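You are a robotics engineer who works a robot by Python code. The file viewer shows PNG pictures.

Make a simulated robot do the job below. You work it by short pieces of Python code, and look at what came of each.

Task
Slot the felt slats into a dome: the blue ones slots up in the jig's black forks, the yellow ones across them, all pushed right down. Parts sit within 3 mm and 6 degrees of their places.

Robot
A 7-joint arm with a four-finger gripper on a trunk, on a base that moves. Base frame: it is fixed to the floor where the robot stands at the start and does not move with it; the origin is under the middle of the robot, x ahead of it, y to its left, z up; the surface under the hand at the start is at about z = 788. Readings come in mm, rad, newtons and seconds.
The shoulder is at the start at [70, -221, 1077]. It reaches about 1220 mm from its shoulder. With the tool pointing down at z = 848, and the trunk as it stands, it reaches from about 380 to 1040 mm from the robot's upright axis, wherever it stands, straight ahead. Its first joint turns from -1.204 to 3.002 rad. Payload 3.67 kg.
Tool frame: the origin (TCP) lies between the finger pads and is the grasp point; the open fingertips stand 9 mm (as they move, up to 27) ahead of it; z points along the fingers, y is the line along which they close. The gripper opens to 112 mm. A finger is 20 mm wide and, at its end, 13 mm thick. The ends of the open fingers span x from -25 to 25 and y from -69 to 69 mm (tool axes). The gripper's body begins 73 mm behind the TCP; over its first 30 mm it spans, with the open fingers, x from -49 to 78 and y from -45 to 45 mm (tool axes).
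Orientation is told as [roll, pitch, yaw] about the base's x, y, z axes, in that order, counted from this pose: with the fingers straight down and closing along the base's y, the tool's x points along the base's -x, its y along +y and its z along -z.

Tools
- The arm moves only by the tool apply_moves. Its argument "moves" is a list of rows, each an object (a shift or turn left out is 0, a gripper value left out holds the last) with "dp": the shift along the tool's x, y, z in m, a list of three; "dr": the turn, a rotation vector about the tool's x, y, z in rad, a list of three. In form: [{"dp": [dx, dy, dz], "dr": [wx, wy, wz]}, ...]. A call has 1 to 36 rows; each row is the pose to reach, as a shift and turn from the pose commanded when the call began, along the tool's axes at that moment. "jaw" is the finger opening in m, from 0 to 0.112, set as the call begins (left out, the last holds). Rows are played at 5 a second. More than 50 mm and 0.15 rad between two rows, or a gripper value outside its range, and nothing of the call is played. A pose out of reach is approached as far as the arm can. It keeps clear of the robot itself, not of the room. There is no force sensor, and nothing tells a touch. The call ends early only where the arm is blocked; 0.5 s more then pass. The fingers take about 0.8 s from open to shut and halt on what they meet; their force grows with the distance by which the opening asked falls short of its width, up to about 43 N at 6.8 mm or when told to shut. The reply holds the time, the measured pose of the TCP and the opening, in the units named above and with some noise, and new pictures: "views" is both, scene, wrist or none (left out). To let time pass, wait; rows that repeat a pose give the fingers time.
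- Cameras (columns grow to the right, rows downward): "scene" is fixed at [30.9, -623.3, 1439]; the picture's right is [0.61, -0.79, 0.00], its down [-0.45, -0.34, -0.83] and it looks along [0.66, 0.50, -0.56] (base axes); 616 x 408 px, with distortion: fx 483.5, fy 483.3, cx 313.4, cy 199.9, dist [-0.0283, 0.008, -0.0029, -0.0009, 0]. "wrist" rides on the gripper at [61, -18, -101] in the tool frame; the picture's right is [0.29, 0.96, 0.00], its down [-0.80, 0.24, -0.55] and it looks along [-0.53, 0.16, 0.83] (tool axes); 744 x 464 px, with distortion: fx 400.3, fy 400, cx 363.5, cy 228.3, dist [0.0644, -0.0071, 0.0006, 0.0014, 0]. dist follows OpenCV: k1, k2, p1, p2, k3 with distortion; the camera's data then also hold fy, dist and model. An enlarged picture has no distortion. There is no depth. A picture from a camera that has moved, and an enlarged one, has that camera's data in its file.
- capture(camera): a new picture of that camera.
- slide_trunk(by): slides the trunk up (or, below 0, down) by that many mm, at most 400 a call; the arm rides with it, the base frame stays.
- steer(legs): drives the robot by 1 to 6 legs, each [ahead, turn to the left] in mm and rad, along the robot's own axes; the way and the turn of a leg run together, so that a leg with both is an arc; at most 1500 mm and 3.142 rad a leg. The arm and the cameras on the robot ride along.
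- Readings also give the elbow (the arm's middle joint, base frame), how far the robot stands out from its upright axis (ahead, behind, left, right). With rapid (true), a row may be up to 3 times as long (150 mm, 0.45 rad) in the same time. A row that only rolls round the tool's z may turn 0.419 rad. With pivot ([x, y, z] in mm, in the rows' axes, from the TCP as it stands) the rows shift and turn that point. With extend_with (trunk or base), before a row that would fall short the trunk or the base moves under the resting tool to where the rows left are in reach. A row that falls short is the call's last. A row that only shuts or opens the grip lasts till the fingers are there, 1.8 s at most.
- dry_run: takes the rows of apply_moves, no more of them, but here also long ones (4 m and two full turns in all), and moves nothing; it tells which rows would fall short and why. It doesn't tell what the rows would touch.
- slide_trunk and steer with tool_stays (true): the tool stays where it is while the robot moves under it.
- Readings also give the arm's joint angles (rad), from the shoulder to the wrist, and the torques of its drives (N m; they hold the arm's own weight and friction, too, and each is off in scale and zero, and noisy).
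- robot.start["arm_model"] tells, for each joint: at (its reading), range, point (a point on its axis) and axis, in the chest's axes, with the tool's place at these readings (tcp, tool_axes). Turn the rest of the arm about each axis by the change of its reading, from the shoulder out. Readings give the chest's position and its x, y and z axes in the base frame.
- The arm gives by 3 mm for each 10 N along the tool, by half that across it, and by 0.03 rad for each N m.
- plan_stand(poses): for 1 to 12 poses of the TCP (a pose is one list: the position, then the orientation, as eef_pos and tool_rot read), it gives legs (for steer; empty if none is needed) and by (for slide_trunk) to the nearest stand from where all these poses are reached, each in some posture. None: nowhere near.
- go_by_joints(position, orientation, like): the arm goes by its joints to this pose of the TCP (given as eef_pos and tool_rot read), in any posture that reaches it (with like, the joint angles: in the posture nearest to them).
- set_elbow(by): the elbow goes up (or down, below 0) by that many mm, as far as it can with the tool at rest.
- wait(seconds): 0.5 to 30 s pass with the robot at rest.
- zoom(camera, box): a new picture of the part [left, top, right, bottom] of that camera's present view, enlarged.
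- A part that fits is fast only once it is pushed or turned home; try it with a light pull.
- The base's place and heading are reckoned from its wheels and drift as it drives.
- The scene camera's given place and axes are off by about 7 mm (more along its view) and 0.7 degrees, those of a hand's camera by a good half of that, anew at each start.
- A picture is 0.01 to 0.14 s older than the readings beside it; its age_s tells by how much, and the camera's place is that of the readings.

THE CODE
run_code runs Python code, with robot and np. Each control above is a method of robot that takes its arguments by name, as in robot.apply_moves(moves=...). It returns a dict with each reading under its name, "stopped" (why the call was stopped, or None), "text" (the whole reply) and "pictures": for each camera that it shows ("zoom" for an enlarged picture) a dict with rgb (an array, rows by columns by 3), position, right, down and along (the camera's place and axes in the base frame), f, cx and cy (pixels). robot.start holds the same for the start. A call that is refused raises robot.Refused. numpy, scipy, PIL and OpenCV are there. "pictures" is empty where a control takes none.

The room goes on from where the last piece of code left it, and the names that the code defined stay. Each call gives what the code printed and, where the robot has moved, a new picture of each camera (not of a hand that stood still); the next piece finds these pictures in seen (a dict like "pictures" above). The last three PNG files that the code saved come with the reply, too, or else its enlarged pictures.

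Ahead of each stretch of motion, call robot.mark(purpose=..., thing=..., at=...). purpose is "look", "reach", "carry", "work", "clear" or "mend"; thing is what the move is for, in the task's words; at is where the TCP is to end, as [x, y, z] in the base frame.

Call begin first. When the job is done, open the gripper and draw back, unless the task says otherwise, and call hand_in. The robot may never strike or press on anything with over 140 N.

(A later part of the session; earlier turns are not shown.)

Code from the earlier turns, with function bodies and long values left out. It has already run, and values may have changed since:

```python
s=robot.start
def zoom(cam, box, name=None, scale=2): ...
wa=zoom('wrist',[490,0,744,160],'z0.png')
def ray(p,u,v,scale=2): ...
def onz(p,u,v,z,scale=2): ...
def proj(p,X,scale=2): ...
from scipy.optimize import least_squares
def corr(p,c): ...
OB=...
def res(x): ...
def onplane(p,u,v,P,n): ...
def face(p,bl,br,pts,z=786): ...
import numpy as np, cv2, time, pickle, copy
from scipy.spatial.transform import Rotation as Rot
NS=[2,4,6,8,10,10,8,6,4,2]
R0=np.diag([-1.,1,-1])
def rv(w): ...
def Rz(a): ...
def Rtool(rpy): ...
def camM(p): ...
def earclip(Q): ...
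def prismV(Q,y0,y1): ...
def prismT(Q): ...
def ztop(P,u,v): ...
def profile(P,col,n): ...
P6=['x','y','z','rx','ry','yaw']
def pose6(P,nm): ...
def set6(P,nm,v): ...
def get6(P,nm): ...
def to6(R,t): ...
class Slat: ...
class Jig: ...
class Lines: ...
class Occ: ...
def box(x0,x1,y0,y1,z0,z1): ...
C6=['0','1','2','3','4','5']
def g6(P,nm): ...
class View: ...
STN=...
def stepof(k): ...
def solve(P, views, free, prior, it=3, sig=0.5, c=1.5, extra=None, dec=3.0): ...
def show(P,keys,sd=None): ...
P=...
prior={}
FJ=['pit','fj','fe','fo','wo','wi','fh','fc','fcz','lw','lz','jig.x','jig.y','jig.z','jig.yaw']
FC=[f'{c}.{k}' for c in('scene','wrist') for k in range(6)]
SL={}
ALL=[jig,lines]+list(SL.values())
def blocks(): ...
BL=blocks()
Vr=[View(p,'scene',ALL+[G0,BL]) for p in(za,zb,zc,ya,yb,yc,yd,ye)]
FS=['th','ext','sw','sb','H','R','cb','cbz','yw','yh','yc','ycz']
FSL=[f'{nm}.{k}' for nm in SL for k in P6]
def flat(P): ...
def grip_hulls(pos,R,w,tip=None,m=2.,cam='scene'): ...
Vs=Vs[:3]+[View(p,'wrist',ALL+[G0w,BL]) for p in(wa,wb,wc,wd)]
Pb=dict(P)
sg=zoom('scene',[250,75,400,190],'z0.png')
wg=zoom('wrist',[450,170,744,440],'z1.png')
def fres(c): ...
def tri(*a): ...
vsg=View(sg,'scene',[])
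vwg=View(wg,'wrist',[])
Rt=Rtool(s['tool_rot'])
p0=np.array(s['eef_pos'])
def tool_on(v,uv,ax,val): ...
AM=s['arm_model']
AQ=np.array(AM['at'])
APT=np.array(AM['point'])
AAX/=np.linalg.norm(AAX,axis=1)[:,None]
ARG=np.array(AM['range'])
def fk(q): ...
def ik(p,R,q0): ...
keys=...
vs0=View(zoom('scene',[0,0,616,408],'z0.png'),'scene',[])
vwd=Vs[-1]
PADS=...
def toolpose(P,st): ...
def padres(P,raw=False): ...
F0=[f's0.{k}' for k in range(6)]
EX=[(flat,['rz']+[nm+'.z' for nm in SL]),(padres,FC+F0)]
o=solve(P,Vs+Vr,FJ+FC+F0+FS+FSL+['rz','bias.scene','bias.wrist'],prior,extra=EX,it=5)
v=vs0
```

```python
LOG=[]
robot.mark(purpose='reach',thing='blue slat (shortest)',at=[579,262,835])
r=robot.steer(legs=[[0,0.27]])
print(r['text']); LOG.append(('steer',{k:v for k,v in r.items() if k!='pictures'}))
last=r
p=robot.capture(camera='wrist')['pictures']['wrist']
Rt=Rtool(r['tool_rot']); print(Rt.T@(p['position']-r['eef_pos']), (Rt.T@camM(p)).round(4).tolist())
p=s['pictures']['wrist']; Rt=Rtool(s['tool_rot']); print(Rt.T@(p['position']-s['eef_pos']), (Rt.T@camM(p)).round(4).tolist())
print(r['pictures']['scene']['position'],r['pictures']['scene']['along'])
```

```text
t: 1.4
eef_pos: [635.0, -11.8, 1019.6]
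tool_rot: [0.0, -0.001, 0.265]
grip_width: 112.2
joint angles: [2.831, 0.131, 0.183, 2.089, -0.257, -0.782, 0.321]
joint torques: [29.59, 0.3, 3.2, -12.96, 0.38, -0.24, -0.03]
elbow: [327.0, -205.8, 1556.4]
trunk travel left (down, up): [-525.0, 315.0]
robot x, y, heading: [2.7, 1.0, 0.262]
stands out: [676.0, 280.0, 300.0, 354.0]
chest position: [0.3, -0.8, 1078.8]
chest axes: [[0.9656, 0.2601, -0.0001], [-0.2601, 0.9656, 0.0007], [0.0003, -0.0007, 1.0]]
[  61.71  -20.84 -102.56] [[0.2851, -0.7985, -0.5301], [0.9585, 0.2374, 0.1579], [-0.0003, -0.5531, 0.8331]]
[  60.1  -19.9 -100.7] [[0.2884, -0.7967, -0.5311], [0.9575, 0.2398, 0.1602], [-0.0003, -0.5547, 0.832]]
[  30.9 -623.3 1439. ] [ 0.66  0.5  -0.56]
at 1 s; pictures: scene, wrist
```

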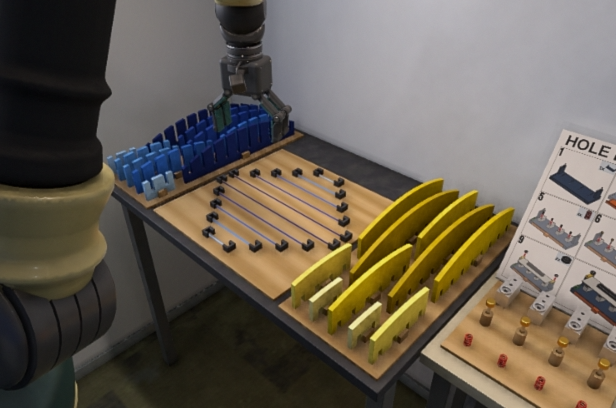

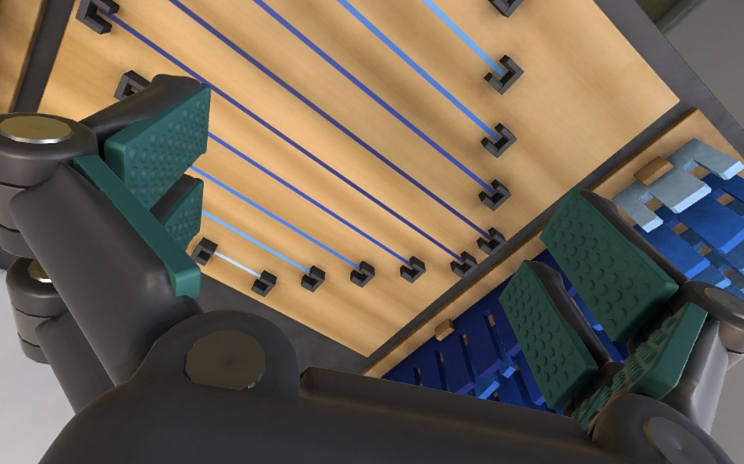

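```python
lib2=r'''
def tool_from_cam(o,M):
    c=g6(P,'tl'); R=M@MN_R.T; p=o-R@MN_p
    return p+R@c[:3], R@rv(c[3:])
class Cam0(View):
    pass
def toolpose(P,st):
    o,M=STN[st]['view'].pose(P); c=g6(P,'tl'); R=M@MN_R.T; p=o-R@MN_p
    return p+R@c[:3], R@rv(c[3:])
def newstation(st,r,pic):
    STN[st]=dict(pos=np.array(r['eef_pos']),R=Rtool(r['tool_rot']),w=r['grip_width'],q=np.array(r['joint angles']),tq=np.array(r['joint torques']),view=View(pic,'wrist',[],st),cmd=(CMD[0].copy(),CMD[1].copy()))
    for k in range(3): prior[f'{st}.{k}']=(0,1.); prior[f'{st}.{k+3}']=(0,.003); P[f'{st}.{k}']=P[f'{st}.{k+3}']=0.
def rpy(R): return Rot.from_matrix(R@R0).as_euler('xyz')
def K(nm): return [f'{nm}.{k}' for k in range(6)]
def K6(nm): return [f'{nm}.{k}' for k in P6]
def wz(box): return zoom('wrist',box)
WT=[[0,0,372,232],[372,0,744,232],[0,200,372,432],[372,200,744,432]]
def gocc(st,cam,w=None):
    p,R=toolpose(P,st); return Occ(grip_hulls(p,R,STN[st]['w'] if w is None else w,cam=cam))
def grip_hulls(pos,R,w,tip=None,m=1.5,cam='scene'):
    if tip is None: tip=tipz(w)
    H=[box(-49-m,49+m,-45-m,45+m,-260,-73+m),box(35,90,-50,15,-150,-85)] if cam=='scene' else [box(-49,27,-45,45,-100,-76)]
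    for sy in(-1,1):
        y=lambda a,b:sorted((sy*a,sy*b))
        for sx in(-1,1):
            x=sorted((sx*(5-m),sx*(25+m)))
            H.append(box(*x,*y(w/2-0.3,w/2+14+m),tip-48,tip+m))
        H.append(np.vstack([box(-27-m,27+m,*y(w/2-0.3,w/2+24+m),tip-62,tip-40),box(-27-m,27+m,*y(13,41),-90,-68)]))
    return [h@R.T+pos for h in H]
def tipz(w): return -78+np.sqrt(54.5**2-(w/2+13.5-28.5)**2)+50.7
'''
open('lib2.py','w').write(lib2); exec(lib2)
print([round(tipz(w),1) for w in(0,9,24,30,60,112)])
p=s['pictures']['wrist']; MN_R=Rtool(s['tool_rot']).T@camM(p); MN_p=Rtool(s['tool_rot']).T@(p['position']-s['eef_pos'])
CMD=[np.array(last['eef_pos']),Rtool(last['tool_rot'])]
STN['s0']['view']=View(wa,'wrist',[],'s0')
c=g6(P,'wrist')
for k in range(6): P[f'tl.{k}']=0.
for k in range(3): prior[f'tl.{k}']=(0,10.); prior[f'tl.{k+3}']=(0,.02); prior[f'wrist.{k}']=(0,4); prior[f'wrist.{k+3}']=(0,.006)
pics=[wz(b) for b in WT]
newstation('s1',last,pics[0])
o=solve(P,[],K('tl'),prior,extra=[(padres,K('tl'))],it=4); show(P,K('tl'))
V1=[View(p,'wrist',ALL+[gocc('s1','wrist'),BL],'s1') for p in pics]
for k in range(3): prior[f's1.{k}']=(0,5.); prior[f's1.{k+3}']=(0,.01)
def track(views,free,rads=(10,6,3,2),only=None,extra=None,verbose=False,step=6.):
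    for rad in rads:
        for v in views: v.detect(P,rad,sep=rad<5,only=only,step=step)
        o=solve(P,views,free,prior,c=1.5 if rad<5 else rad/1.5,extra=extra)
        if verbose: print(rad,o['n'],round(o['mad'],2))
    return o
o=track(V1,K('s1'),verbose=True); show(P,K('s1'),o['sd'])
V1[1].draw(P,'z0.png'); V1[3].draw(P,'z1.png');
```

```text
[np.float64(25.1), np.float64(26.2), np.float64(27.1), np.float64(27.2), np.float64(25.1), np.float64(8.6)]
tl.0=-5.39  tl.1=5.15  tl.2=5.91  tl.3=0.0020  tl.4=-0.0076  tl.5=-0.0051
10 2550 0.62
6 2418 0.53
3 2132 0.43
2 2017 0.36
s1.0=-0.24(0.10)  s1.1=3.88(0.11)  s1.2=-0.79(0.08)  s1.3=-0.0059(0.0004)  s1.4=-0.0054(0.0005)  s1.5=0.0077(0.0001)
at 1 s; pictures: z0.png, z1.png
```

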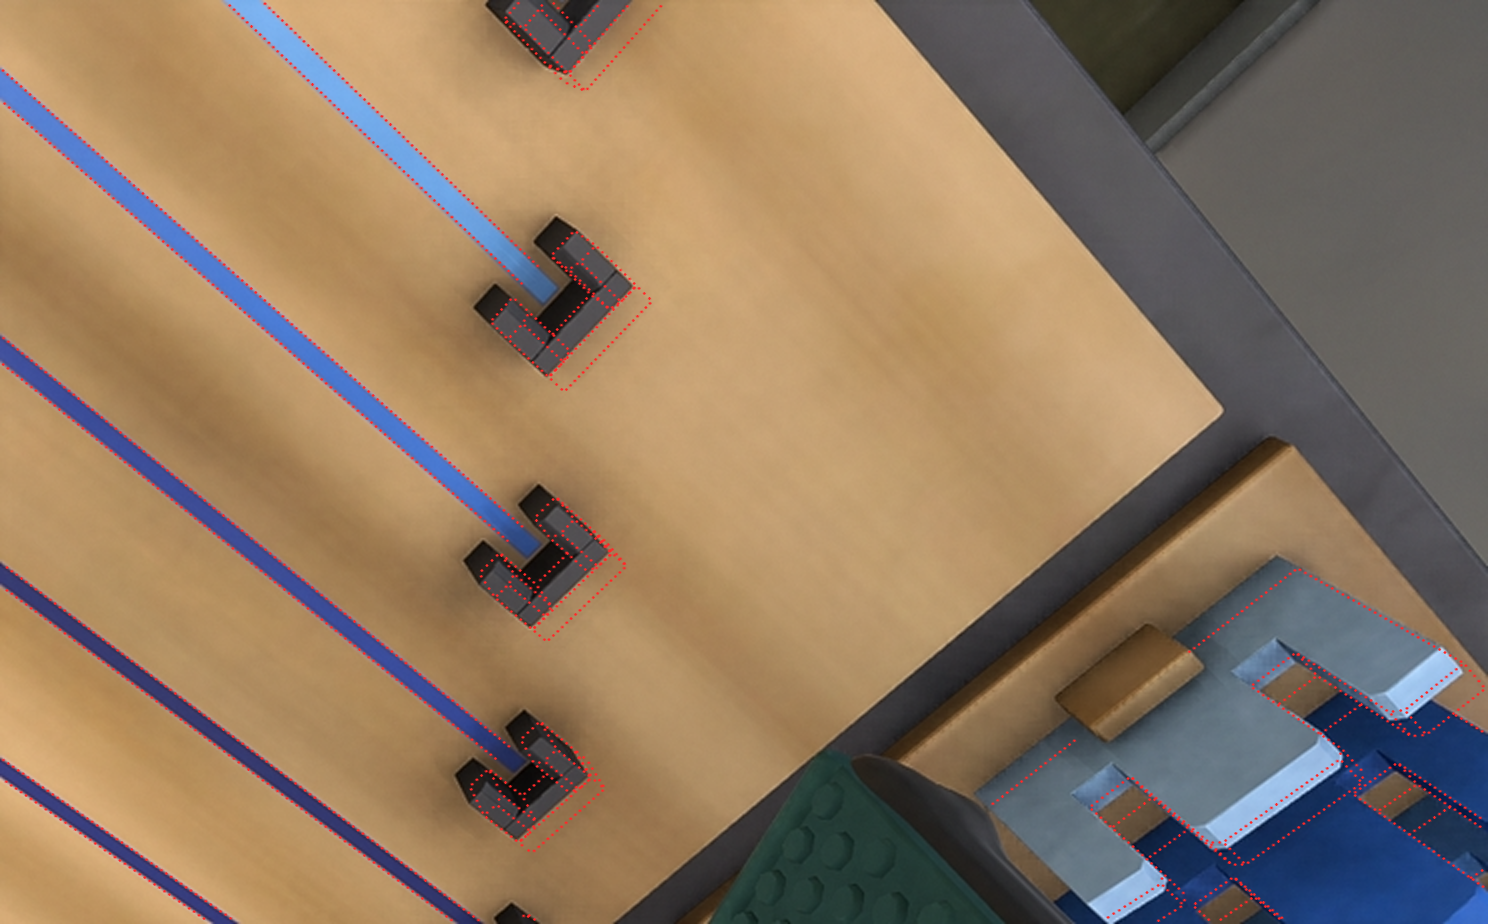

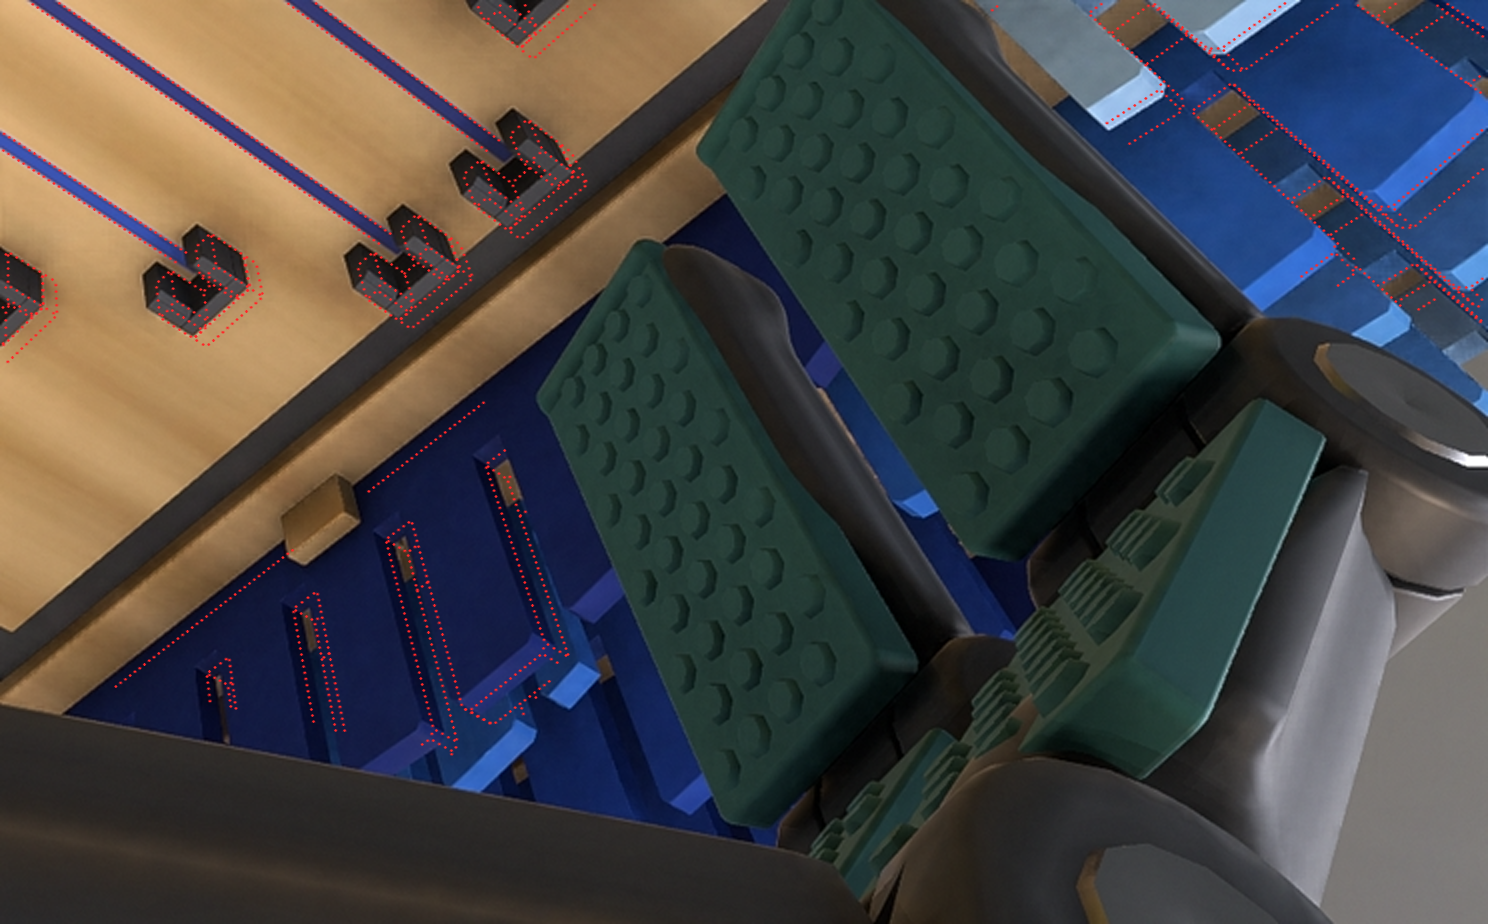

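```python
lib3=r'''
from scipy.ndimage import map_coordinates
def coarse(views,keys,span,stp,only=None,blur=1.5):
    # grid search over up to three parameters, linearised
    grids=[np.arange(-a,a+1e-9,b) for a,b in zip(span,stp)]; G=np.stack(np.meshgrid(*grids,indexing='ij'),-1).reshape(-1,len(keys)); sc=np.zeros(len(G))
    for v in views:
        S=v.samples(P,10.)
        if not len(S): continue
        S=S[[v.objs[int(i)].fit and (only is None or v.objs[int(i)].nm in only) for i in S[:,0]]]
        if not len(S): continue
        def pts():
            X=np.zeros((len(S),3))
            for oi in np.unique(S[:,0]).astype(int):
                m=S[:,0]==oi; ob=v.objs[oi]; V=ob.V(P); e=S[m,1].astype(int); t=S[m,2:3]; X[m]=V[ob.E[e,0]]*(1-t)+V[ob.E[e,1]]*t
            return v.proj(P,X)
        q0=pts(); J=[]
        for k in keys:
            h=stepof(k)*10; P[k]+=h; J.append((pts()-q0)/h); P[k]-=h
        J=np.array(J); im=cv2.GaussianBlur(v.p['rgb'].astype(np.float32),(0,0),blur)
        gx=cv2.Sobel(im,-1,1,0)/8; gy=cv2.Sobel(im,-1,0,1)/8
        T=np.dstack([(gx*gx).sum(2),(gx*gy).sum(2),(gy*gy).sum(2)]); N=S[:,5:7]; W=np.c_[N[:,0]**2,2*N[:,0]*N[:,1],N[:,1]**2]
        for a in range(0,len(G),2000):
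            q=(q0[None]+np.einsum('gk,knd->gnd',G[a:a+2000],J)).astype(np.float32)
            t=cv2.remap(T,q[...,0],q[...,1],cv2.INTER_LINEAR); gn=np.sqrt(np.maximum((t*W).sum(2),0))
            sc[a:a+2000]+=np.minimum(gn,12).sum(1)
    b=G[sc.argmax()]
    for k,d in zip(keys,b): P[k]+=float(d)
    return b
def track(views,free,rads=(4,3,2),only=None,extra=None,verbose=False,step=6.):
    for rad in rads:
        for v in views: v.detect(P,rad,sep=rad<5,only=only,step=step)
        o=solve(P,views,free,prior,c=1.5 if rad<3.5 else rad/1.5,extra=extra)
        if verbose: print(rad,o['n'],round(o['mad'],2))
    return o
'''
open('lib3.py','w').write(lib3); exec(lib3)
for k in K('s1'): P[k]=0.
print(coarse(V1,K('s1')[:3],(8,8,4),(.7,.7,1)))
o=track(V1,K('s1'),verbose=True); show(P,K('s1'),o['sd'])
V1[1].draw(P,'z0.png');
p,R=toolpose(P,'s1'); print(p,rpy(R).round(4).tolist())
p,R=toolpose(P,'s0'); print(p,rpy(R).round(4).tolist())
```

```text
[0.4 5.3 2. ]
4 2180 0.42
3 2274 0.18
2 2316 0.17
s1.0=1.32(0.07)  s1.1=6.84(0.07)  s1.2=0.14(0.04)  s1.3=-0.0003(0.0002)  s1.4=-0.0001(0.0003)  s1.5=0.0093(0.0001)
[ 634.98   -6.5  1021.5 ] [-0.0031, -0.0025, 0.2713]
[ 610.31 -176.66 1021.96] [-0.0027, -0.0028, 0.0005]
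at 1 s; pictures: z0.png
```

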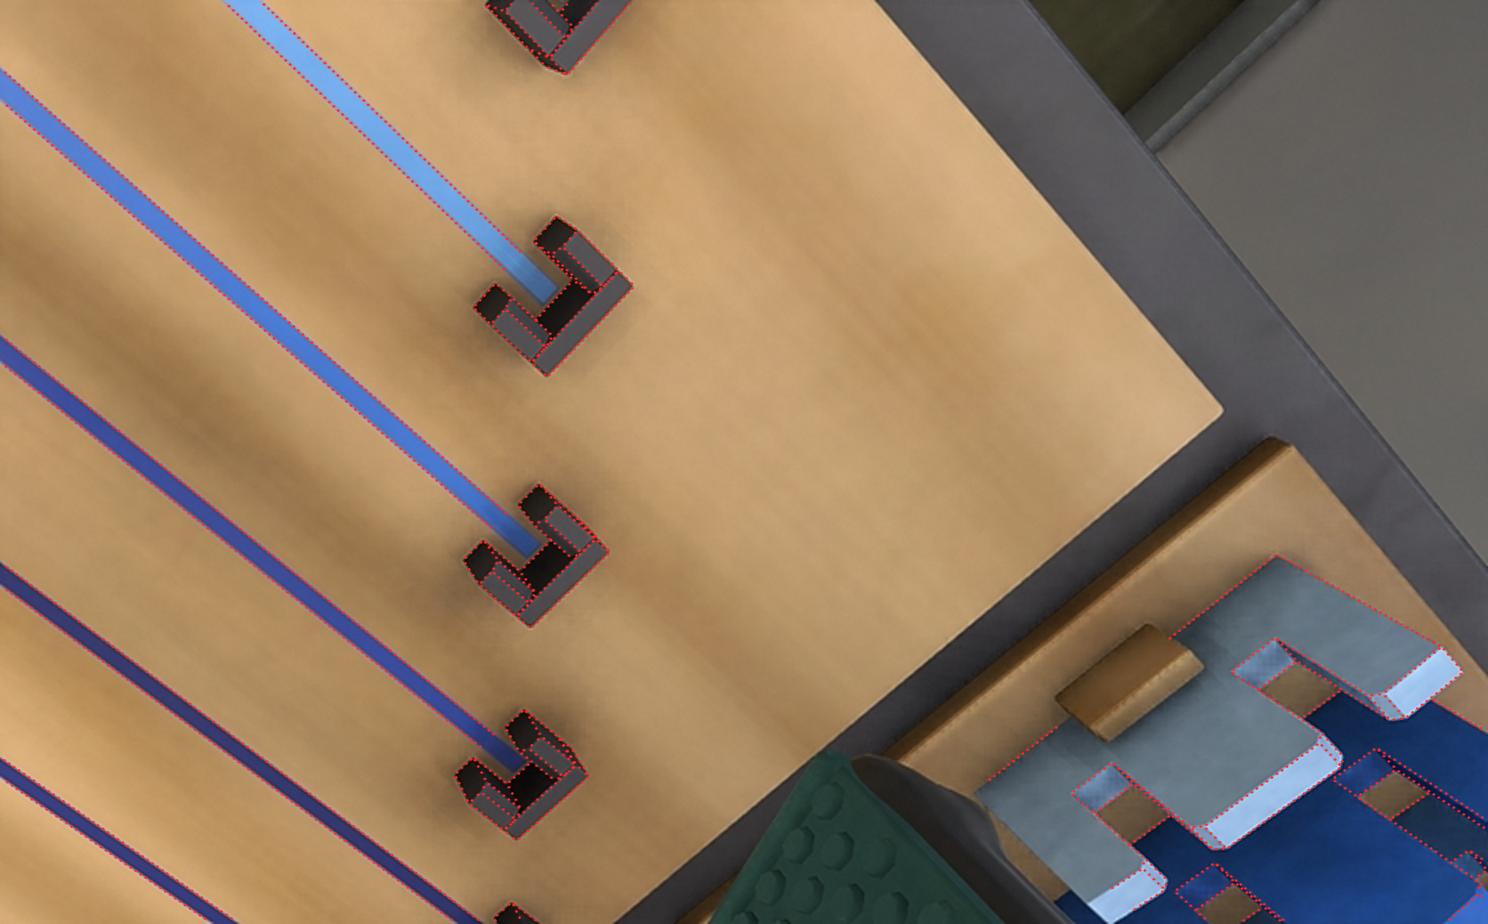

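```python
lib4=r'''
def _pose(s,P):
    c=g6(P,s.cam); o=s.o+s.M@c[:3]; M=s.M@rv(c[3:])
    if s.st:
        c=g6(P,s.st); piv=STN[s.st]['pos']; R=rv(c[3:]); o=piv+R@(o-piv)+c[:3]; M=R@M
        if s.st!='s0':
            c=g6(P,'od'); R=rv(c[3:]); o=R@o+c[:3]; M=R@M
    return o,M
View.pose=_pose
def WV(pic,objs,st):
    v=View(pic,'wrist',objs,st); v.deps=v.deps+K('od'); return v
def od(p,R):
    c=g6(P,'od'); Q=rv(c[3:]); return Q@p+c[:3],Q@R
def blendpath(W,rad):
    # polyline with rounded corners; rad[i]=(before,after) of inner corner i
    W=[np.array(w,float) for w in W]; out=[W[0]]
    def seg(a,b):
        n=max(1,int(np.linalg.norm(b-a))); return [a+(b-a)*t for t in np.linspace(0,1,n+1)[1:]]
    for i in range(1,len(W)-1):
        a,b,c=W[i-1:i+2]; la=np.linalg.norm(b-a); lc=np.linalg.norm(c-b)
        ra=min(rad[i-1][0],np.linalg.norm(b-out[-1])); rc=min(rad[i-1][1],lc*(0.5 if i<len(W)-2 else 1))
        p=b+(a-b)/la*ra; q=b+(c-b)/lc*rc
        if np.linalg.norm(p-out[-1])>1e-6: out+=seg(out[-1],p)
        out+=[(1-t)**2*p+2*t*(1-t)*b+t*t*q for t in np.linspace(0,1,int(ra+rc)+2)[1:]]
    if np.linalg.norm(W[-1]-out[-1])>1e-6: out+=seg(out[-1],W[-1])
    return np.array(out)
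def smooth(t): t=np.clip(t,0,1); return t*t*(3-2*t)
def timed(X,Ra,Rb,f=(0,1),vmax=230,acc=450,wmax=0.70,vfun=None,horiz=True):
    # rows (pos,R) along dense path X; turn spread over the fraction f of the (horizontal) way
    ds=np.linalg.norm(np.diff(X,axis=0),axis=1); dh=np.linalg.norm(np.diff(X[:,:2],axis=0),axis=1) if horiz else ds
    if dh.sum()<1e-3: dh=ds
    h=np.r_[0,np.cumsum(dh)]/dh.sum(); w=Rot.from_matrix(Rb@Ra.T).as_rotvec(); t=np.clip((h-f[0])/(f[1]-f[0]),0,1); a=0.5*t+0.5*smooth(t)
    da=np.abs(np.diff(a))*np.linalg.norm(w); v=np.full(len(X),float(vmax)); lim=wmax*ds/np.maximum(da,1e-9); v[1:]=np.minimum(v[1:],lim); v[:-1]=np.minimum(v[:-1],lim)
    if vfun is not None: v=np.minimum(v,[vfun(x) for x in X])
    v[0]=min(v[0],15); v[-1]=min(v[-1],10)
    for i in range(1,len(v)): v[i]=min(v[i],np.sqrt(v[i-1]**2+2*acc*ds[i-1]))
    for i in range(len(v)-2,-1,-1): v[i]=min(v[i],np.sqrt(v[i+1]**2+2*acc*0.7*ds[i]))
    T=np.r_[0,np.cumsum(2*ds/(v[1:]+v[:-1]))]; n=int(np.ceil(T[-1]/0.2)); tt=np.linspace(0,T[-1],n+1)[1:]
    return [(np.array([np.interp(u,T,X[:,k]) for k in range(3)]),rv(w*np.interp(u,T,a))@Ra) for u in tt]
def torows(poses):
    return [{'dp':(CMD[1].T@(p-CMD[0])/1000).tolist(),'dr':Rot.from_matrix(CMD[1].T@R).as_rotvec().tolist()} for p,R in poses]
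def play(poses,jaw=None,tag='',quiet=False):
    global last
    kw={} if jaw is None else {'jaw':jaw/1000}
    r=robot.apply_moves(moves=torows(poses),**kw); last=r; CMD[0],CMD[1]=poses[-1][0].copy(),poses[-1][1].copy()
    LOG.append((tag,{k:v for k,v in r.items() if k!='pictures'},CMD[0].copy(),CMD[1].copy()))
    p,R=od(np.array(r['eef_pos']),Rtool(r['tool_rot']))
    if not quiet or r['stopped']: print(f"[{tag}] t={r['t']} rows={len(poses)} cmd={CMD[0]} read-cmd={p-CMD[0]} rot(mrad)={1000*Rot.from_matrix(R@CMD[1].T).as_rotvec()} w={r['grip_width']} stopped={r['stopped']} tq={r['joint torques']} chest z={r['chest position'][2]}")
    if r['stopped']: print(r['text']); raise RuntimeError('stopped')
    return r
def top(nm,s=0.): return ztop(P,(5.5-SL[nm].n/2)*P['pit'],s)
def slatpts(nm):
    L=SL[nm].n/2*P['pit']; S=np.linspace(-L,L,int(L/3))
    return np.array([(a,y,z) for a in S for y in(-4.5,4.5) for z in(0,top(nm,a)/2,top(nm,a))])
def grippts(w):
    t=tipz(w); Q=[]
    for x in np.linspace(-25,25,9):
        for sy in(-1,1): Q+=[(x,sy*w/2,t),(x,sy*(w/2+13),t),(x,sy*(w/2+13),t-20),(x,sy*(w/2+18),t-41),(x,sy*(w/2+24),t-48)]
    return np.array(Q+[(x,y,-73) for x in(-49,0,49,78) for y in(-45,0,45)])
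def clearance(poses,w,held=None,rel=None,skip=(),sub=4):
    # least distance of the held slat and of the fingers to the other slats
    seq=[(CMD[0],CMD[1])]+list(poses); out=[]
    for (pa,Ra),(pb,Rb) in zip(seq[:-1],seq[1:]):
        best=(999,None)
        for t in np.linspace(0,1,sub+1)[1:]:
            p=pa+(pb-pa)*t; R=rv(Rot.from_matrix(Rb@Ra.T).as_rotvec()*t)@Ra; Q=grippts(w)
            if held: Q=np.vstack([Q,slatpts(held)@rel[0].T+rel[1]])
            Q=Q@R.T+p
            for nm in SL:
                if nm==held or nm in skip: continue
                Rs,ts=pose6(P,nm); q=(Q-ts)@Rs; L=SL[nm].n/2*P['pit']; a=np.clip(q[:,0],-L,L)
                d=np.sqrt((q[:,0]-a)**2+np.maximum(np.abs(q[:,1])-4.5,0)**2+np.maximum(q[:,2]-top(nm,a),0)**2).min()
                if d<best[0]: best=(d,nm)
        out.append(best)
    return out
def dry(poses): return robot.dry_run(moves=torows(poses))['text']
'''
open('lib4.py','w').write(lib4); exec(lib4)
for k in K('od'): P[k]=0.
V1=[WV(v.p,v.objs,'s1') for v in V1]
P['od.5']=0.0093; P['od.0']=P['s1.0']; P['od.1']=P['s1.1']-0.0093*635
for k in K('s1'): P[k]=0.
newstation('s1',last,V1[0].p)
for k,sd in zip(K('od'),(2,2,.01,1e-5,1e-5,.01)): prior[k]=(0,sd)
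def readres(P,sts=None):
    r=[]
    for st in (sts or STN):
        p,R=toolpose(P,st); a,B=STN[st]['pos'],STN[st]['R']
        if st!='s0': a,B=od(a,B)
        r+=list((p-a)/1.2)+list(Rot.from_matrix(R@B.T).as_rotvec()/.002)
    return np.array(r)
for v in V1: v.detect(P,2.5)
FG=FJ+FC+K('tl')+K('od')+K('s0')+K('s1')+FS+FSL+['rz','bias.scene','bias.wrist']
EX=[(flat,['rz']+[nm+'.z' for nm in SL]),(padres,FC+K('s0')+K('tl')),(readres,K('wrist')+K('tl')+K('od')+K('s0')+K('s1'))]
o=solve(P,Vs+Vr+V1,FG,prior,extra=EX,it=4); print(o['n'],o['mad']); show(P,FJ+FC+K('tl')+K('od')+K('s0')+K('s1')+FS+['rz'],o['sd'])
p,R=toolpose(P,'s1'); print(p,rpy(R).round(4).tolist())
CMD=[p.copy(),Rtool([0,0,rpy(R)[2]])]
def grasp_pose(nm,depth,s=0.):
    R,t=pose6(P,nm); yaw=P[nm+'.yaw']
    return t+R@[s,0,top(nm)-depth]+[0,0,tipz(9)],Rtool([0,0,yaw])
g,Rg=grasp_pose('b0n',30); hv=g+[0,0,45]; print(g)
X=blendpath([CMD[0],hv+[0,0,55],hv],[(120,45)]); ps=timed(X,CMD[1],Rg,f=(0,.95))
for (p,R),c in zip(ps,clearance(ps,24)): print(p,rpy(R)[2].round(3),round(c[0],1),c[1])
print(dry(ps))
```

```text
18623 0.20575204242425116
pit=38.23(0.12)  fj=8.13(0.04)  fe=19.93(0.07)  fo=24.54(0.08)  wo=10.99(0.04)  wi=5.01(0.02)  fh=13.87(0.06)  fc=2.21(0.03)  fcz=1.63(0.05)  lw=4.20(0.02)  lz=-0.03(0.03)  jig.x=710.00(1.17)  jig.y=-1.29(1.15)  jig.z=786.49(1.20)  jig.yaw=-0.1060(0.0024)  scene.0=0.29(2.00)  scene.1=7.76(0.88)  scene.2=2.58(2.60)  scene.3=0.0040(0.0001)  scene.4=-0.0002(0.0020)  scene.5=0.0003(0.0014)  wrist.0=-2.63(1.08)  wrist.1=-0.99(1.07)  wrist.2=-7.09(1.08)  wrist.3=0.0043(0.0016)  wrist.4=-0.0013(0.0020)  wrist.5=0.0033(0.0024)  tl.0=-5.41(0.23)  tl.1=5.08(0.19)  tl.2=5.98(0.31)  tl.3=-0.0005(0.0014)  tl.4=-0.0055(0.0014)  tl.5=-0.0053(0.0024)  od.0=0.62(1.02)  od.1=0.84(1.33)  od.2=0.00(0.01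)  od.3=-0.0000(0.0000)  od.4=-0.0000(0.0000)  od.5=0.0076(0.0019)  s0.0=-0.56(0.84)  s0.1=-0.46(0.85)  s0.2=0.26(0.70)  s0.3=-0.0001(0.0016)  s0.4=0.0004(0.0016)  s0.5=-0.0008(0.0017)  s1.0=0.26(0.84)  s1.1=0.29(0.85)  s1.2=0.07(0.70)  s1.3=0.0003(0.0016)  s1.4=0.0002(0.0016)  s1.5=0.0009(0.0021)  th=8.83(0.03)  ext=18.99(0.06)  sw=10.05(0.04)  sb=19.84(0.09)  H=84.98(0.28)  R=445.44(1.57)  cb=1.77(0.05)  cbz=1.99(0.05)  yw=10.31(0.07)  yh=20.66(0.09)  yc=1.18(0.08)  ycz=2.69(0.83)  rz=786.33(1.20)
[ 635.55   -6.29 1020.48] [-0.0002, -0.0003, 0.2719]
[579.21 262.49 832.96]
[ 633.26    4.67 1016.92] 0.263 246.8 y0n
[ 627.53   31.99 1008.02] 0.232 237.1 b0f
[618.95  72.92 994.69] 0.17 201.8 b0f
[610.07 115.29 980.9 ] 0.094 163.6 b0n
[601.19 157.64 967.06] 0.017 126.8 b0n
[592.49 199.15 950.82] -0.05 93.0 b0n
[584.69 236.34 929.47] -0.095 58.4 b1n
[580.16 257.96 905.71] -0.106 27.4 b1n
[579.21 262.49 886.08] -0.106 13.7 b1n
[579.21 262.49 877.96] -0.106 13.7 b1n
every row is in reach
at 1 s; pictures: scene, wrist
```

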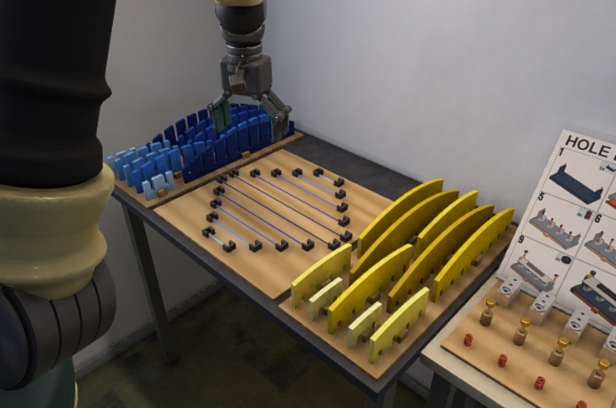

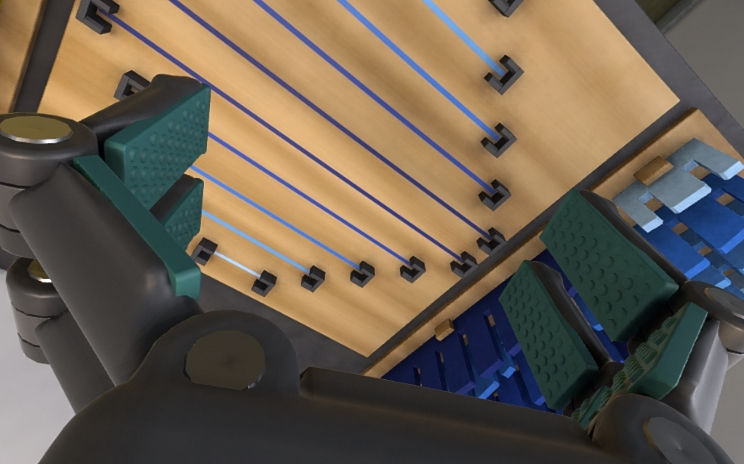

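```python
robot.mark(purpose='reach',thing='blue slat (shortest)',at=g.round(1).tolist())
r=play(ps,jaw=24,tag='hover b0n'); print(r['text'])
NST=[2]
def station(boxes=WT,objs=None,span=(4,4,3),verbose=False,fit=True):
    st=f's{NST[0]}'; NST[0]+=1
    pics=[wz(b) for b in boxes]; newstation(st,last,pics[0])
    vs=[WV(p,(objs or ALL)+[gocc(st,'wrist'),BL],st) for p in pics]; STN[st]['views']=vs
    if fit:
        b=coarse(vs,K(st)[:3],span,(.5,.5,1)); o=track(vs,K(st),verbose=verbose)
        p,R=toolpose(P,st)
        print(st,'n',o['n'],'mad',round(o['mad'],2),'st',g6(P,st)[:3],1000*g6(P,st)[3:],'tool-cmd',p-CMD[0],1000*Rot.from_matrix(R@CMD[1].T).as_rotvec())
    return st,vs
st,vs=station(verbose=True)
vs[0].draw(P,'z0.png'); vs[1].draw(P,'z1.png');
```

```text
[hover b0n] t=3.9 rows=10 cmd=[579.21 262.49 877.96] read-cmd=[0.35 0.93 0.24] rot(mrad)=[-1.99  0.21  1.6 ] w=24.4 stopped=None tq=[35.76, 17.68, -0.06, -11.65, 0.03, -0.22, -0.08] chest z=1077.8
t: 3.9
eef_pos: [580.9, 258.2, 878.2]
tool_rot: [-0.002, 0.0, -0.112]
grip_width: 24.4
joint angles: [2.534, -0.234, 0.483, 1.895, -0.171, -0.616, 1.038]
joint torques: [35.76, 17.68, -0.06, -11.65, 0.03, -0.22, -0.08]
elbow: [394.3, 17.2, 1468.1]
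joints allow a turn about the tool's z of: [0.0, -4.887]
trunk travel left (down, up): [-525.0, 315.0]
robot x, y, heading: [2.7, 1.0, 0.26]
stands out: [699.0, 280.0, 300.0, 302.0]
chest position: [0.7, 0.1, 1077.8]
chest axes: [[0.9658, 0.2591, -0.0002], [-0.2591, 0.9658, 0.0001], [0.0002, -0.0001, 1.0]]
4 1886 0.34
3 1870 0.32
2 1862 0.31
s2 n 1862 mad 0.31 st [-1.77  0.73 -0.54] [-0.81  0.97 -0.72] tool-cmd [-1.51  3.53 -0.69] [-3.09  0.29  2.36]
at 4 s; pictures: scene, wrist, z0.png, z1.png
```

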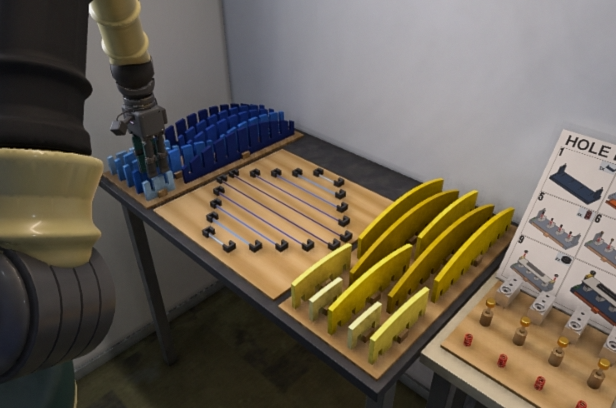

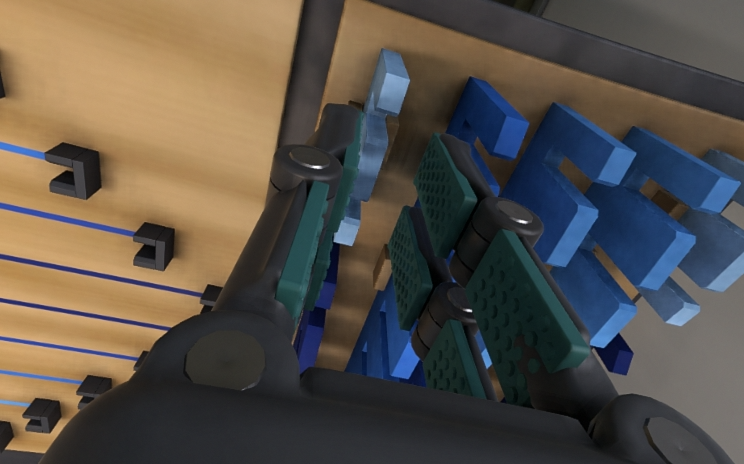

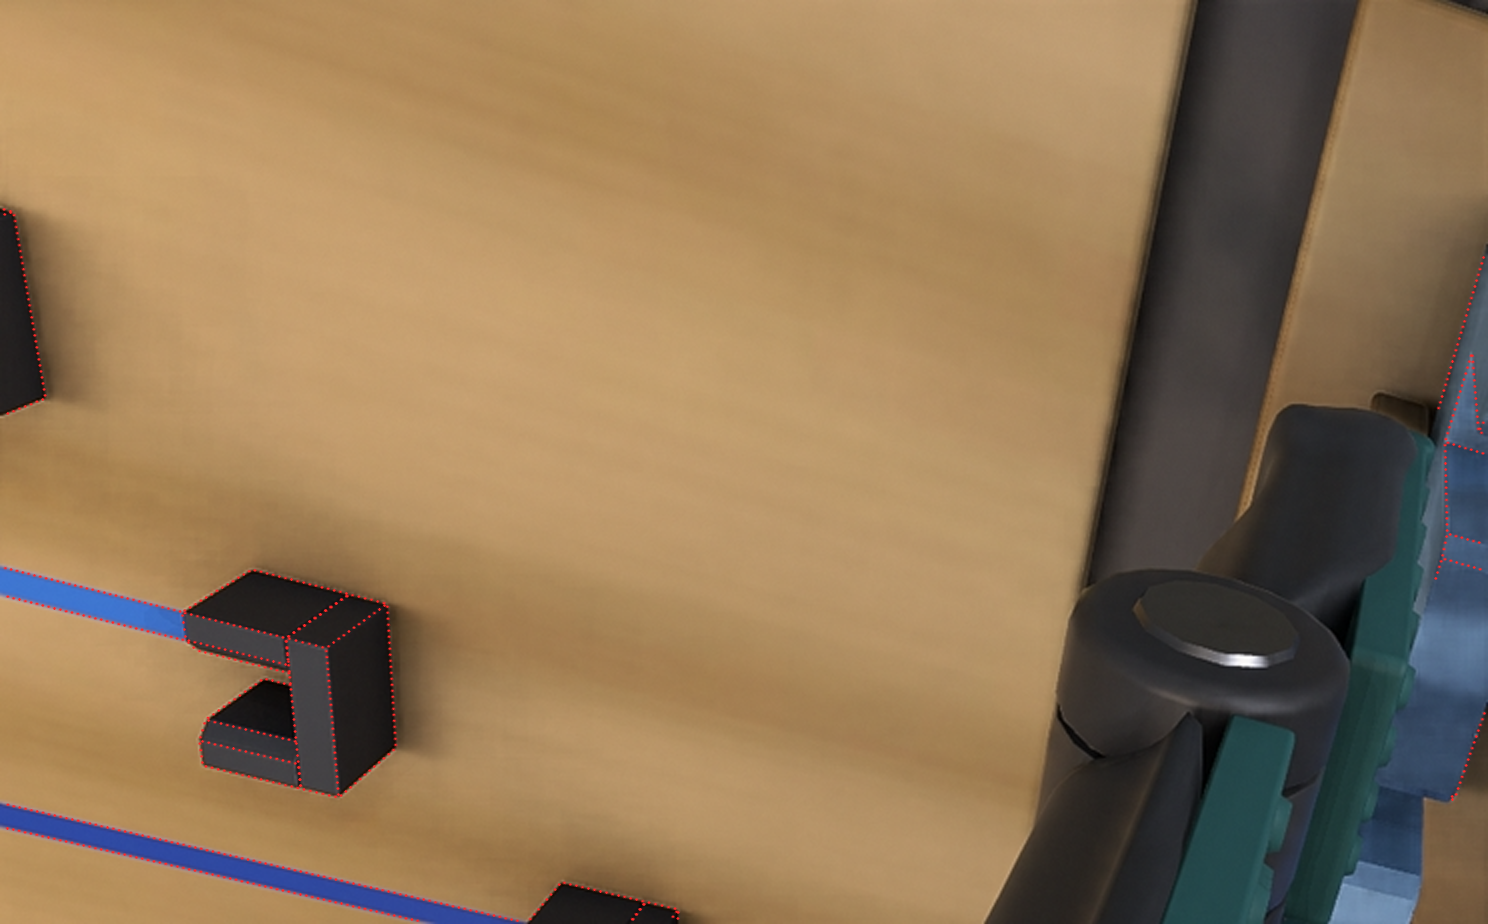

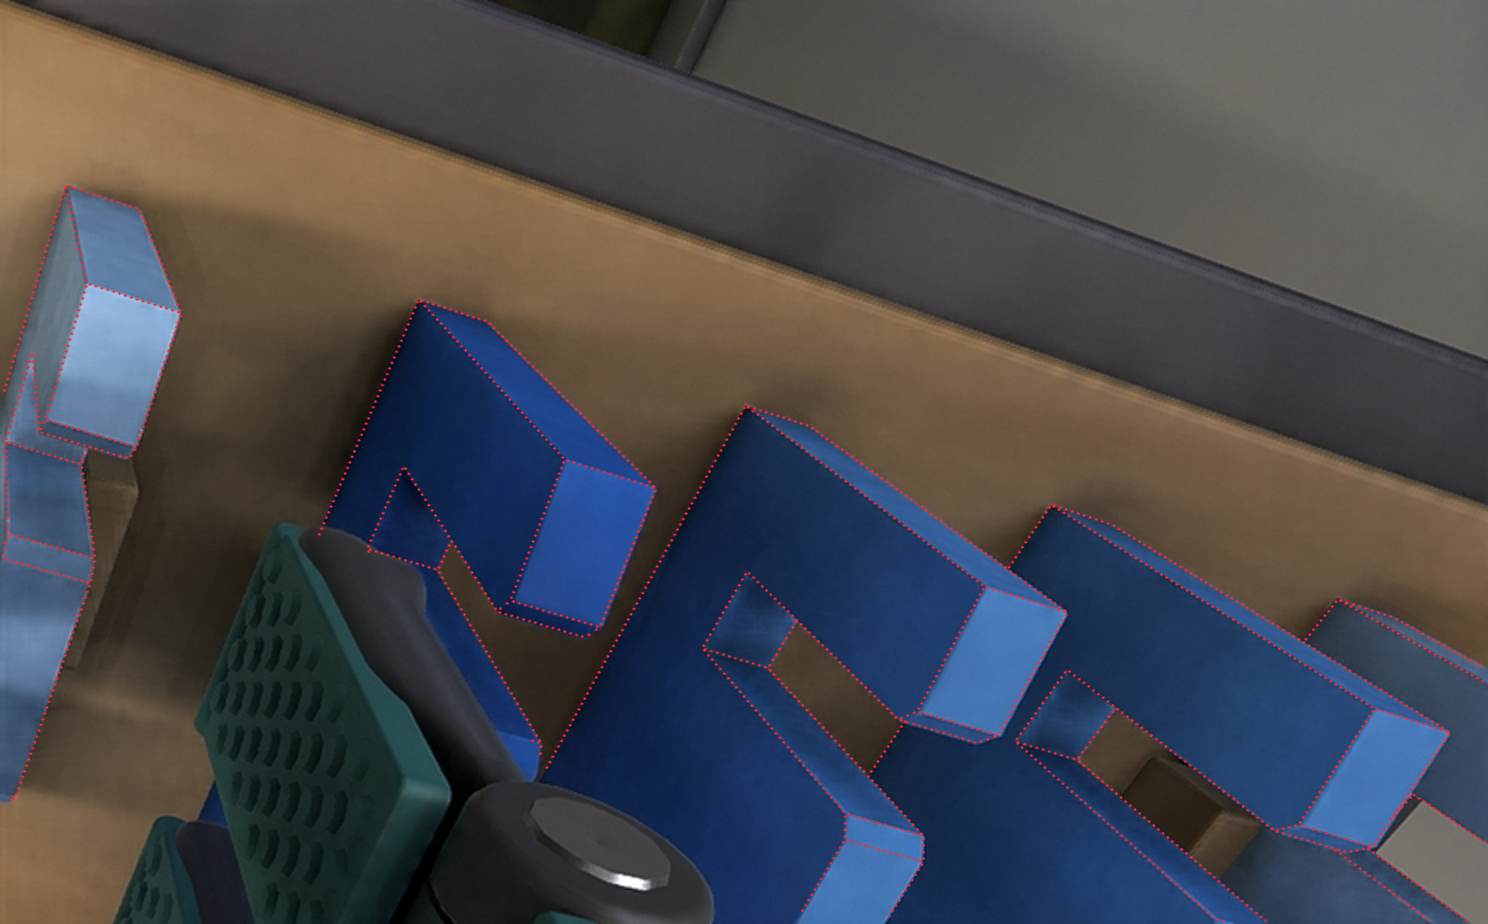

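```python
GV=Vs+Vr+V1+vs
def globalfit(views,sts,slats=True,it=3,shape=True):
    FG=FJ+FC+K('tl')+K('od')+sum([K(t) for t in sts],[])+(FS if shape else [])+(FSL+['rz'] if slats else [])+['bias.scene','bias.wrist']
    EX=[(padres,FC+K('s0')+K('tl'))]+[((lambda P,t=t:readres(P,[t])),K('wrist')+K('tl')+K('od')+K(t)) for t in sts]
    if slats: EX.append((flat,['rz']+[nm+'.z' for nm in SL]))
    o=solve(P,views,FG,prior,extra=EX,it=it); print(o['n'],o['mad']); show(P,FJ+FC+K('tl')+K('od')+FS+['rz'],o['sd'])
    for t in sts:
        p,R=toolpose(P,t); print(t,g6(P,t)[:3],1000*g6(P,t)[3:],'read res',readres(P,[t])*np.r_[[1.2]*3,[2]*3],'tool-cmd',p-STN[t]['cmd'][0],1000*Rot.from_matrix(R@STN[t]['cmd'][1].T).as_rotvec())
    return o
STN['s0']['cmd']=(STN['s0']['pos'],STN['s0']['R'])
o=globalfit(GV,['s0','s1','s2'])
for v in vs: v.detect(P,2.5)
o=globalfit(GV,['s0','s1','s2'])
for t in('s0','s1','s2'):
    v=STN[t]['view']; print(STN[t]['R'].T@(v.o-STN[t]['pos']), 1000*Rot.from_matrix(STN[t]['R'].T@v.M@MN_R.T).as_rotvec())
def jigpose(u,v,z,yaw=0.):
    R,t=pose6(P,'jig'); return R@[u,v,z]+t, R@Rz(yaw)
for sg_ in(-1,1):
    pj,Rj=jigpose(4.5*P['pit'],0,70,sg_*np.pi/2)
    X=blendpath([CMD[0],CMD[0]+[0,0,70],np.r_[pj[:2],CMD[0][2]+70],pj],[(30,60),(60,30)]); ps=timed(X,CMD[1],Rj@R0,f=(0.05,.95))
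    print(sg_,len(ps),dry(ps))
```

```text
20485 0.20997574698441085
pit=38.13(0.08)  fj=8.10(0.03)  fe=19.88(0.05)  fo=24.48(0.06)  wo=10.96(0.03)  wi=4.99(0.02)  fh=13.84(0.04)  fc=2.20(0.03)  fcz=1.65(0.05)  lw=4.19(0.02)  lz=-0.02(0.03)  jig.x=709.78(0.98)  jig.y=-2.38(0.99)  jig.z=787.44(0.87)  jig.yaw=-0.1072(0.0021)  scene.0=-0.43(1.81)  scene.1=7.48(0.76)  scene.2=4.30(1.98)  scene.3=0.0040(0.0001)  scene.4=0.0010(0.0018)  scene.5=0.0010(0.0012)  wrist.0=-3.22(0.91)  wrist.1=-1.19(0.88)  wrist.2=-7.22(0.92)  wrist.3=0.0046(0.0014)  wrist.4=-0.0022(0.0017)  wrist.5=0.0044(0.0021)  tl.0=-5.42(0.23)  tl.1=5.07(0.19)  tl.2=5.87(0.29)  tl.3=-0.0009(0.0011)  tl.4=-0.0056(0.0012)  tl.5=-0.0062(0.0020)  od.0=0.17(0.98)  od.1=0.51(1.24)  od.2=0.00(0.01)  od.3=-0.0000(0.0000)  od.4=0.0000(0.0000)  od.5=0.0080(0.0016)  th=8.79(0.02)  ext=18.98(0.04)  sw=10.01(0.03)  sb=19.83(0.07)  H=84.68(0.19)  R=445.47(1.16)  cb=1.81(0.03)  cbz=1.99(0.04)  yw=10.29(0.06)  yh=20.59(0.08)  yc=1.17(0.07)  ycz=2.68(0.83)  rz=787.33(0.87)
s0 [-0.5  -0.14  0.31] [ 0.04  0.22 -0.57] read res [ 0.7   0.02 -0.52  0.16 -0.74  0.73] tool-cmd [ 0.7   0.02 -0.52] [ 0.16 -0.74  0.73]
s1 [0.65 0.23 0.11] [ 0.54 -0.12  0.74] read res [ 0.42 -0.92  1.01 -0.11  0.59 -1.36] tool-cmd [0.67 4.64 1.01] [-0.11  0.59  6.6 ]
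s2 [-0.45 -0.15 -0.09] [-0.47  0.94 -0.55] read res [-0.65  0.99 -0.38 -0.59  0.26  0.42] tool-cmd [-0.86  1.82 -0.14] [-2.58  0.46  2.43]
20465 0.21032186512747145
pit=38.13(0.08)  fj=8.10(0.03)  fe=19.89(0.05)  fo=24.48(0.06)  wo=10.96(0.03)  wi=5.00(0.02)  fh=13.84(0.04)  fc=2.20(0.03)  fcz=1.66(0.05)  lw=4.19(0.02)  lz=-0.02(0.03)  jig.x=709.79(0.98)  jig.y=-2.37(0.99)  jig.z=787.43(0.87)  jig.yaw=-0.1072(0.0021)  scene.0=-0.44(1.81)  scene.1=7.48(0.76)  scene.2=4.28(1.98)  scene.3=0.0040(0.0001)  scene.4=0.0010(0.0018)  scene.5=0.0010(0.0012)  wrist.0=-3.22(0.91)  wrist.1=-1.18(0.88)  wrist.2=-7.22(0.92)  wrist.3=0.0046(0.0014)  wrist.4=-0.0022(0.0017)  wrist.5=0.0044(0.0021)  tl.0=-5.42(0.23)  tl.1=5.07(0.19)  tl.2=5.87(0.29)  tl.3=-0.0008(0.0011)  tl.4=-0.0056(0.0012)  tl.5=-0.0062(0.0020)  od.0=0.17(0.98)  od.1=0.50(1.24)  od.2=0.00(0.01)  od.3=-0.0000(0.0000)  od.4=0.0000(0.0000)  od.5=0.0080(0.0016)  th=8.79(0.02)  ext=18.98(0.04)  sw=10.01(0.03)  sb=19.84(0.07)  H=84.69(0.19)  R=445.50(1.16)  cb=1.82(0.03)  cbz=1.98(0.04)  yw=10.29(0.06)  yh=20.60(0.08)  yc=1.17(0.07)  ycz=2.67(0.83)  rz=787.32(0.87)
s0 [-0.5  -0.14  0.31] [ 0.04  0.21 -0.57] read res [ 0.7   0.02 -0.52  0.16 -0.76  0.73] tool-cmd [ 0.7   0.02 -0.52] [ 0.16 -0.76  0.73]
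s1 [0.65 0.23 0.11] [ 0.53 -0.14  0.71] read res [ 0.42 -0.92  1.01 -0.12  0.57 -1.4 ] tool-cmd [0.67 4.65 1.01] [-0.12  0.57  6.59]
s2 [-0.45 -0.15 -0.09] [-0.44  0.99 -0.51] read res [-0.65  0.98 -0.39 -0.57  0.3   0.46] tool-cmd [-0.86  1.83 -0.15] [-2.56  0.51  2.5 ]
[  60.1  -19.9 -100.7] [0. 0. 0.]
[  61.71  -20.84 -102.56] [0.56 1.82 3.41]
[  61.6   -18.9  -101.26] [0.17 0.27 0.33]
-1 18 every row is in reach
1 18 every row is in reach
at 4 s; pictures: scene, wrist
```

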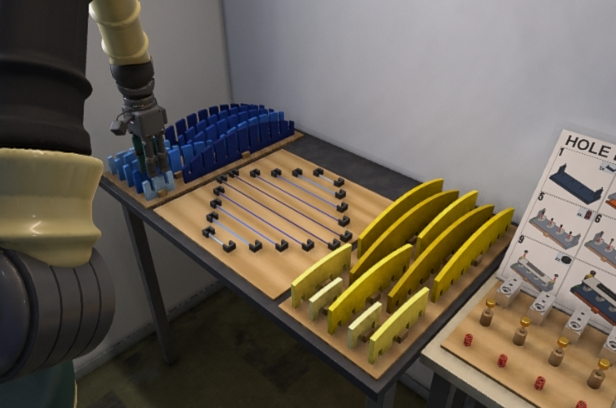

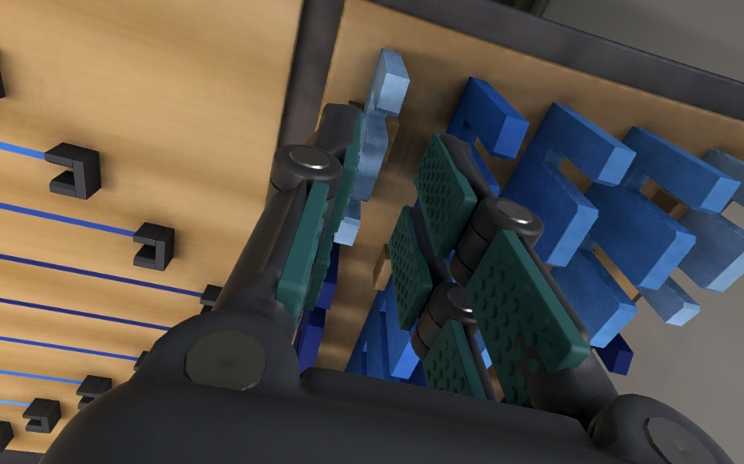

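```python
def toolerr(st):
    p,R=toolpose(P,st); return p-STN[st]['cmd'][0], R@STN[st]['cmd'][1].T
def corrected(p,R,err): return p-err[0], err[1].T@R
g,Rg=grasp_pose('b0n',30); gc,Rc=corrected(g,Rg,toolerr(st)); print(g,gc)
X=blendpath([CMD[0],np.r_[gc[:2],CMD[0][2]-12],gc],[(10,10)]); ps=timed(X,CMD[1],Rc,f=(0,.5),horiz=False,vmax=100,acc=300)
play(ps,tag='down b0n')
def hold(): return [(CMD[0].copy(),CMD[1].copy())]
play(hold(),jaw=0,tag='close')
st,vs=station(objs=[o for o in ALL if o.nm!='b0n']+[SL['b0n']])
print(get6(P,'b0n').round(4).tolist())
o=track(vs,K(st)+K6('b0n')); print(o['mad']); show(P,K6('b0n'),o['sd'])
def relpose(nm,st):
    p,R=toolpose(P,st); Rs,ts=pose6(P,nm); return R.T@Rs, R.T@(ts-p)
rel=relpose('b0n',st); print(rel[1],1000*Rot.from_matrix(rel[0]@R0).as_rotvec())
z=wz([260,30,500,230]); WV(z,vs[0].objs,st).draw(P,'z0.png')
zoom('scene',[115,120,215,200],'z1.png');
```

```text
[579.66 260.74 833.85] [580.52 258.92 833.99]
[down b0n] t=5.2 rows=4 cmd=[580.52 258.92 833.99] read-cmd=[ 0.42 -1.57 -0.19] rot(mrad)=[-2.56  0.52 -1.38] w=24.4 stopped=None tq=[37.13, 18.53, 1.08, -11.39, -0.04, -0.26, -0.09] chest z=1077.7
[close] t=5.7 rows=1 cmd=[580.52 258.92 833.99] read-cmd=[-0.8   0.62 -0.49] rot(mrad)=[-1.68 -0.59 -0.38] w=9.2 stopped=None tq=[36.91, 18.22, 1.12, -9.48, -0.02, -0.98, 0.07] chest z=1077.7
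s3 n 1291 mad 0.29 st [-1.2  -1.38 -0.11] [-1.49  0.29 -0.41] tool-cmd [ 0.32  0.76 -0.36] [-3.57  0.25 -1.64]
[579.6477, 260.6794, 787.3461, -0.0031, 0.0002, -0.1071]
0.28529356361390085
b0n.x=579.60(0.10)  b0n.y=260.45(0.14)  b0n.z=787.27(0.33)  b0n.rx=-0.0030(0.0025)  b0n.ry=-0.0003(0.0005)  b0n.yaw=-0.0960(0.0041)
[ 1.33  0.69 46.36] [  2.08   0.13 -15.2 ]
at 6 s; pictures: scene, wrist, z0.png, z1.png
```

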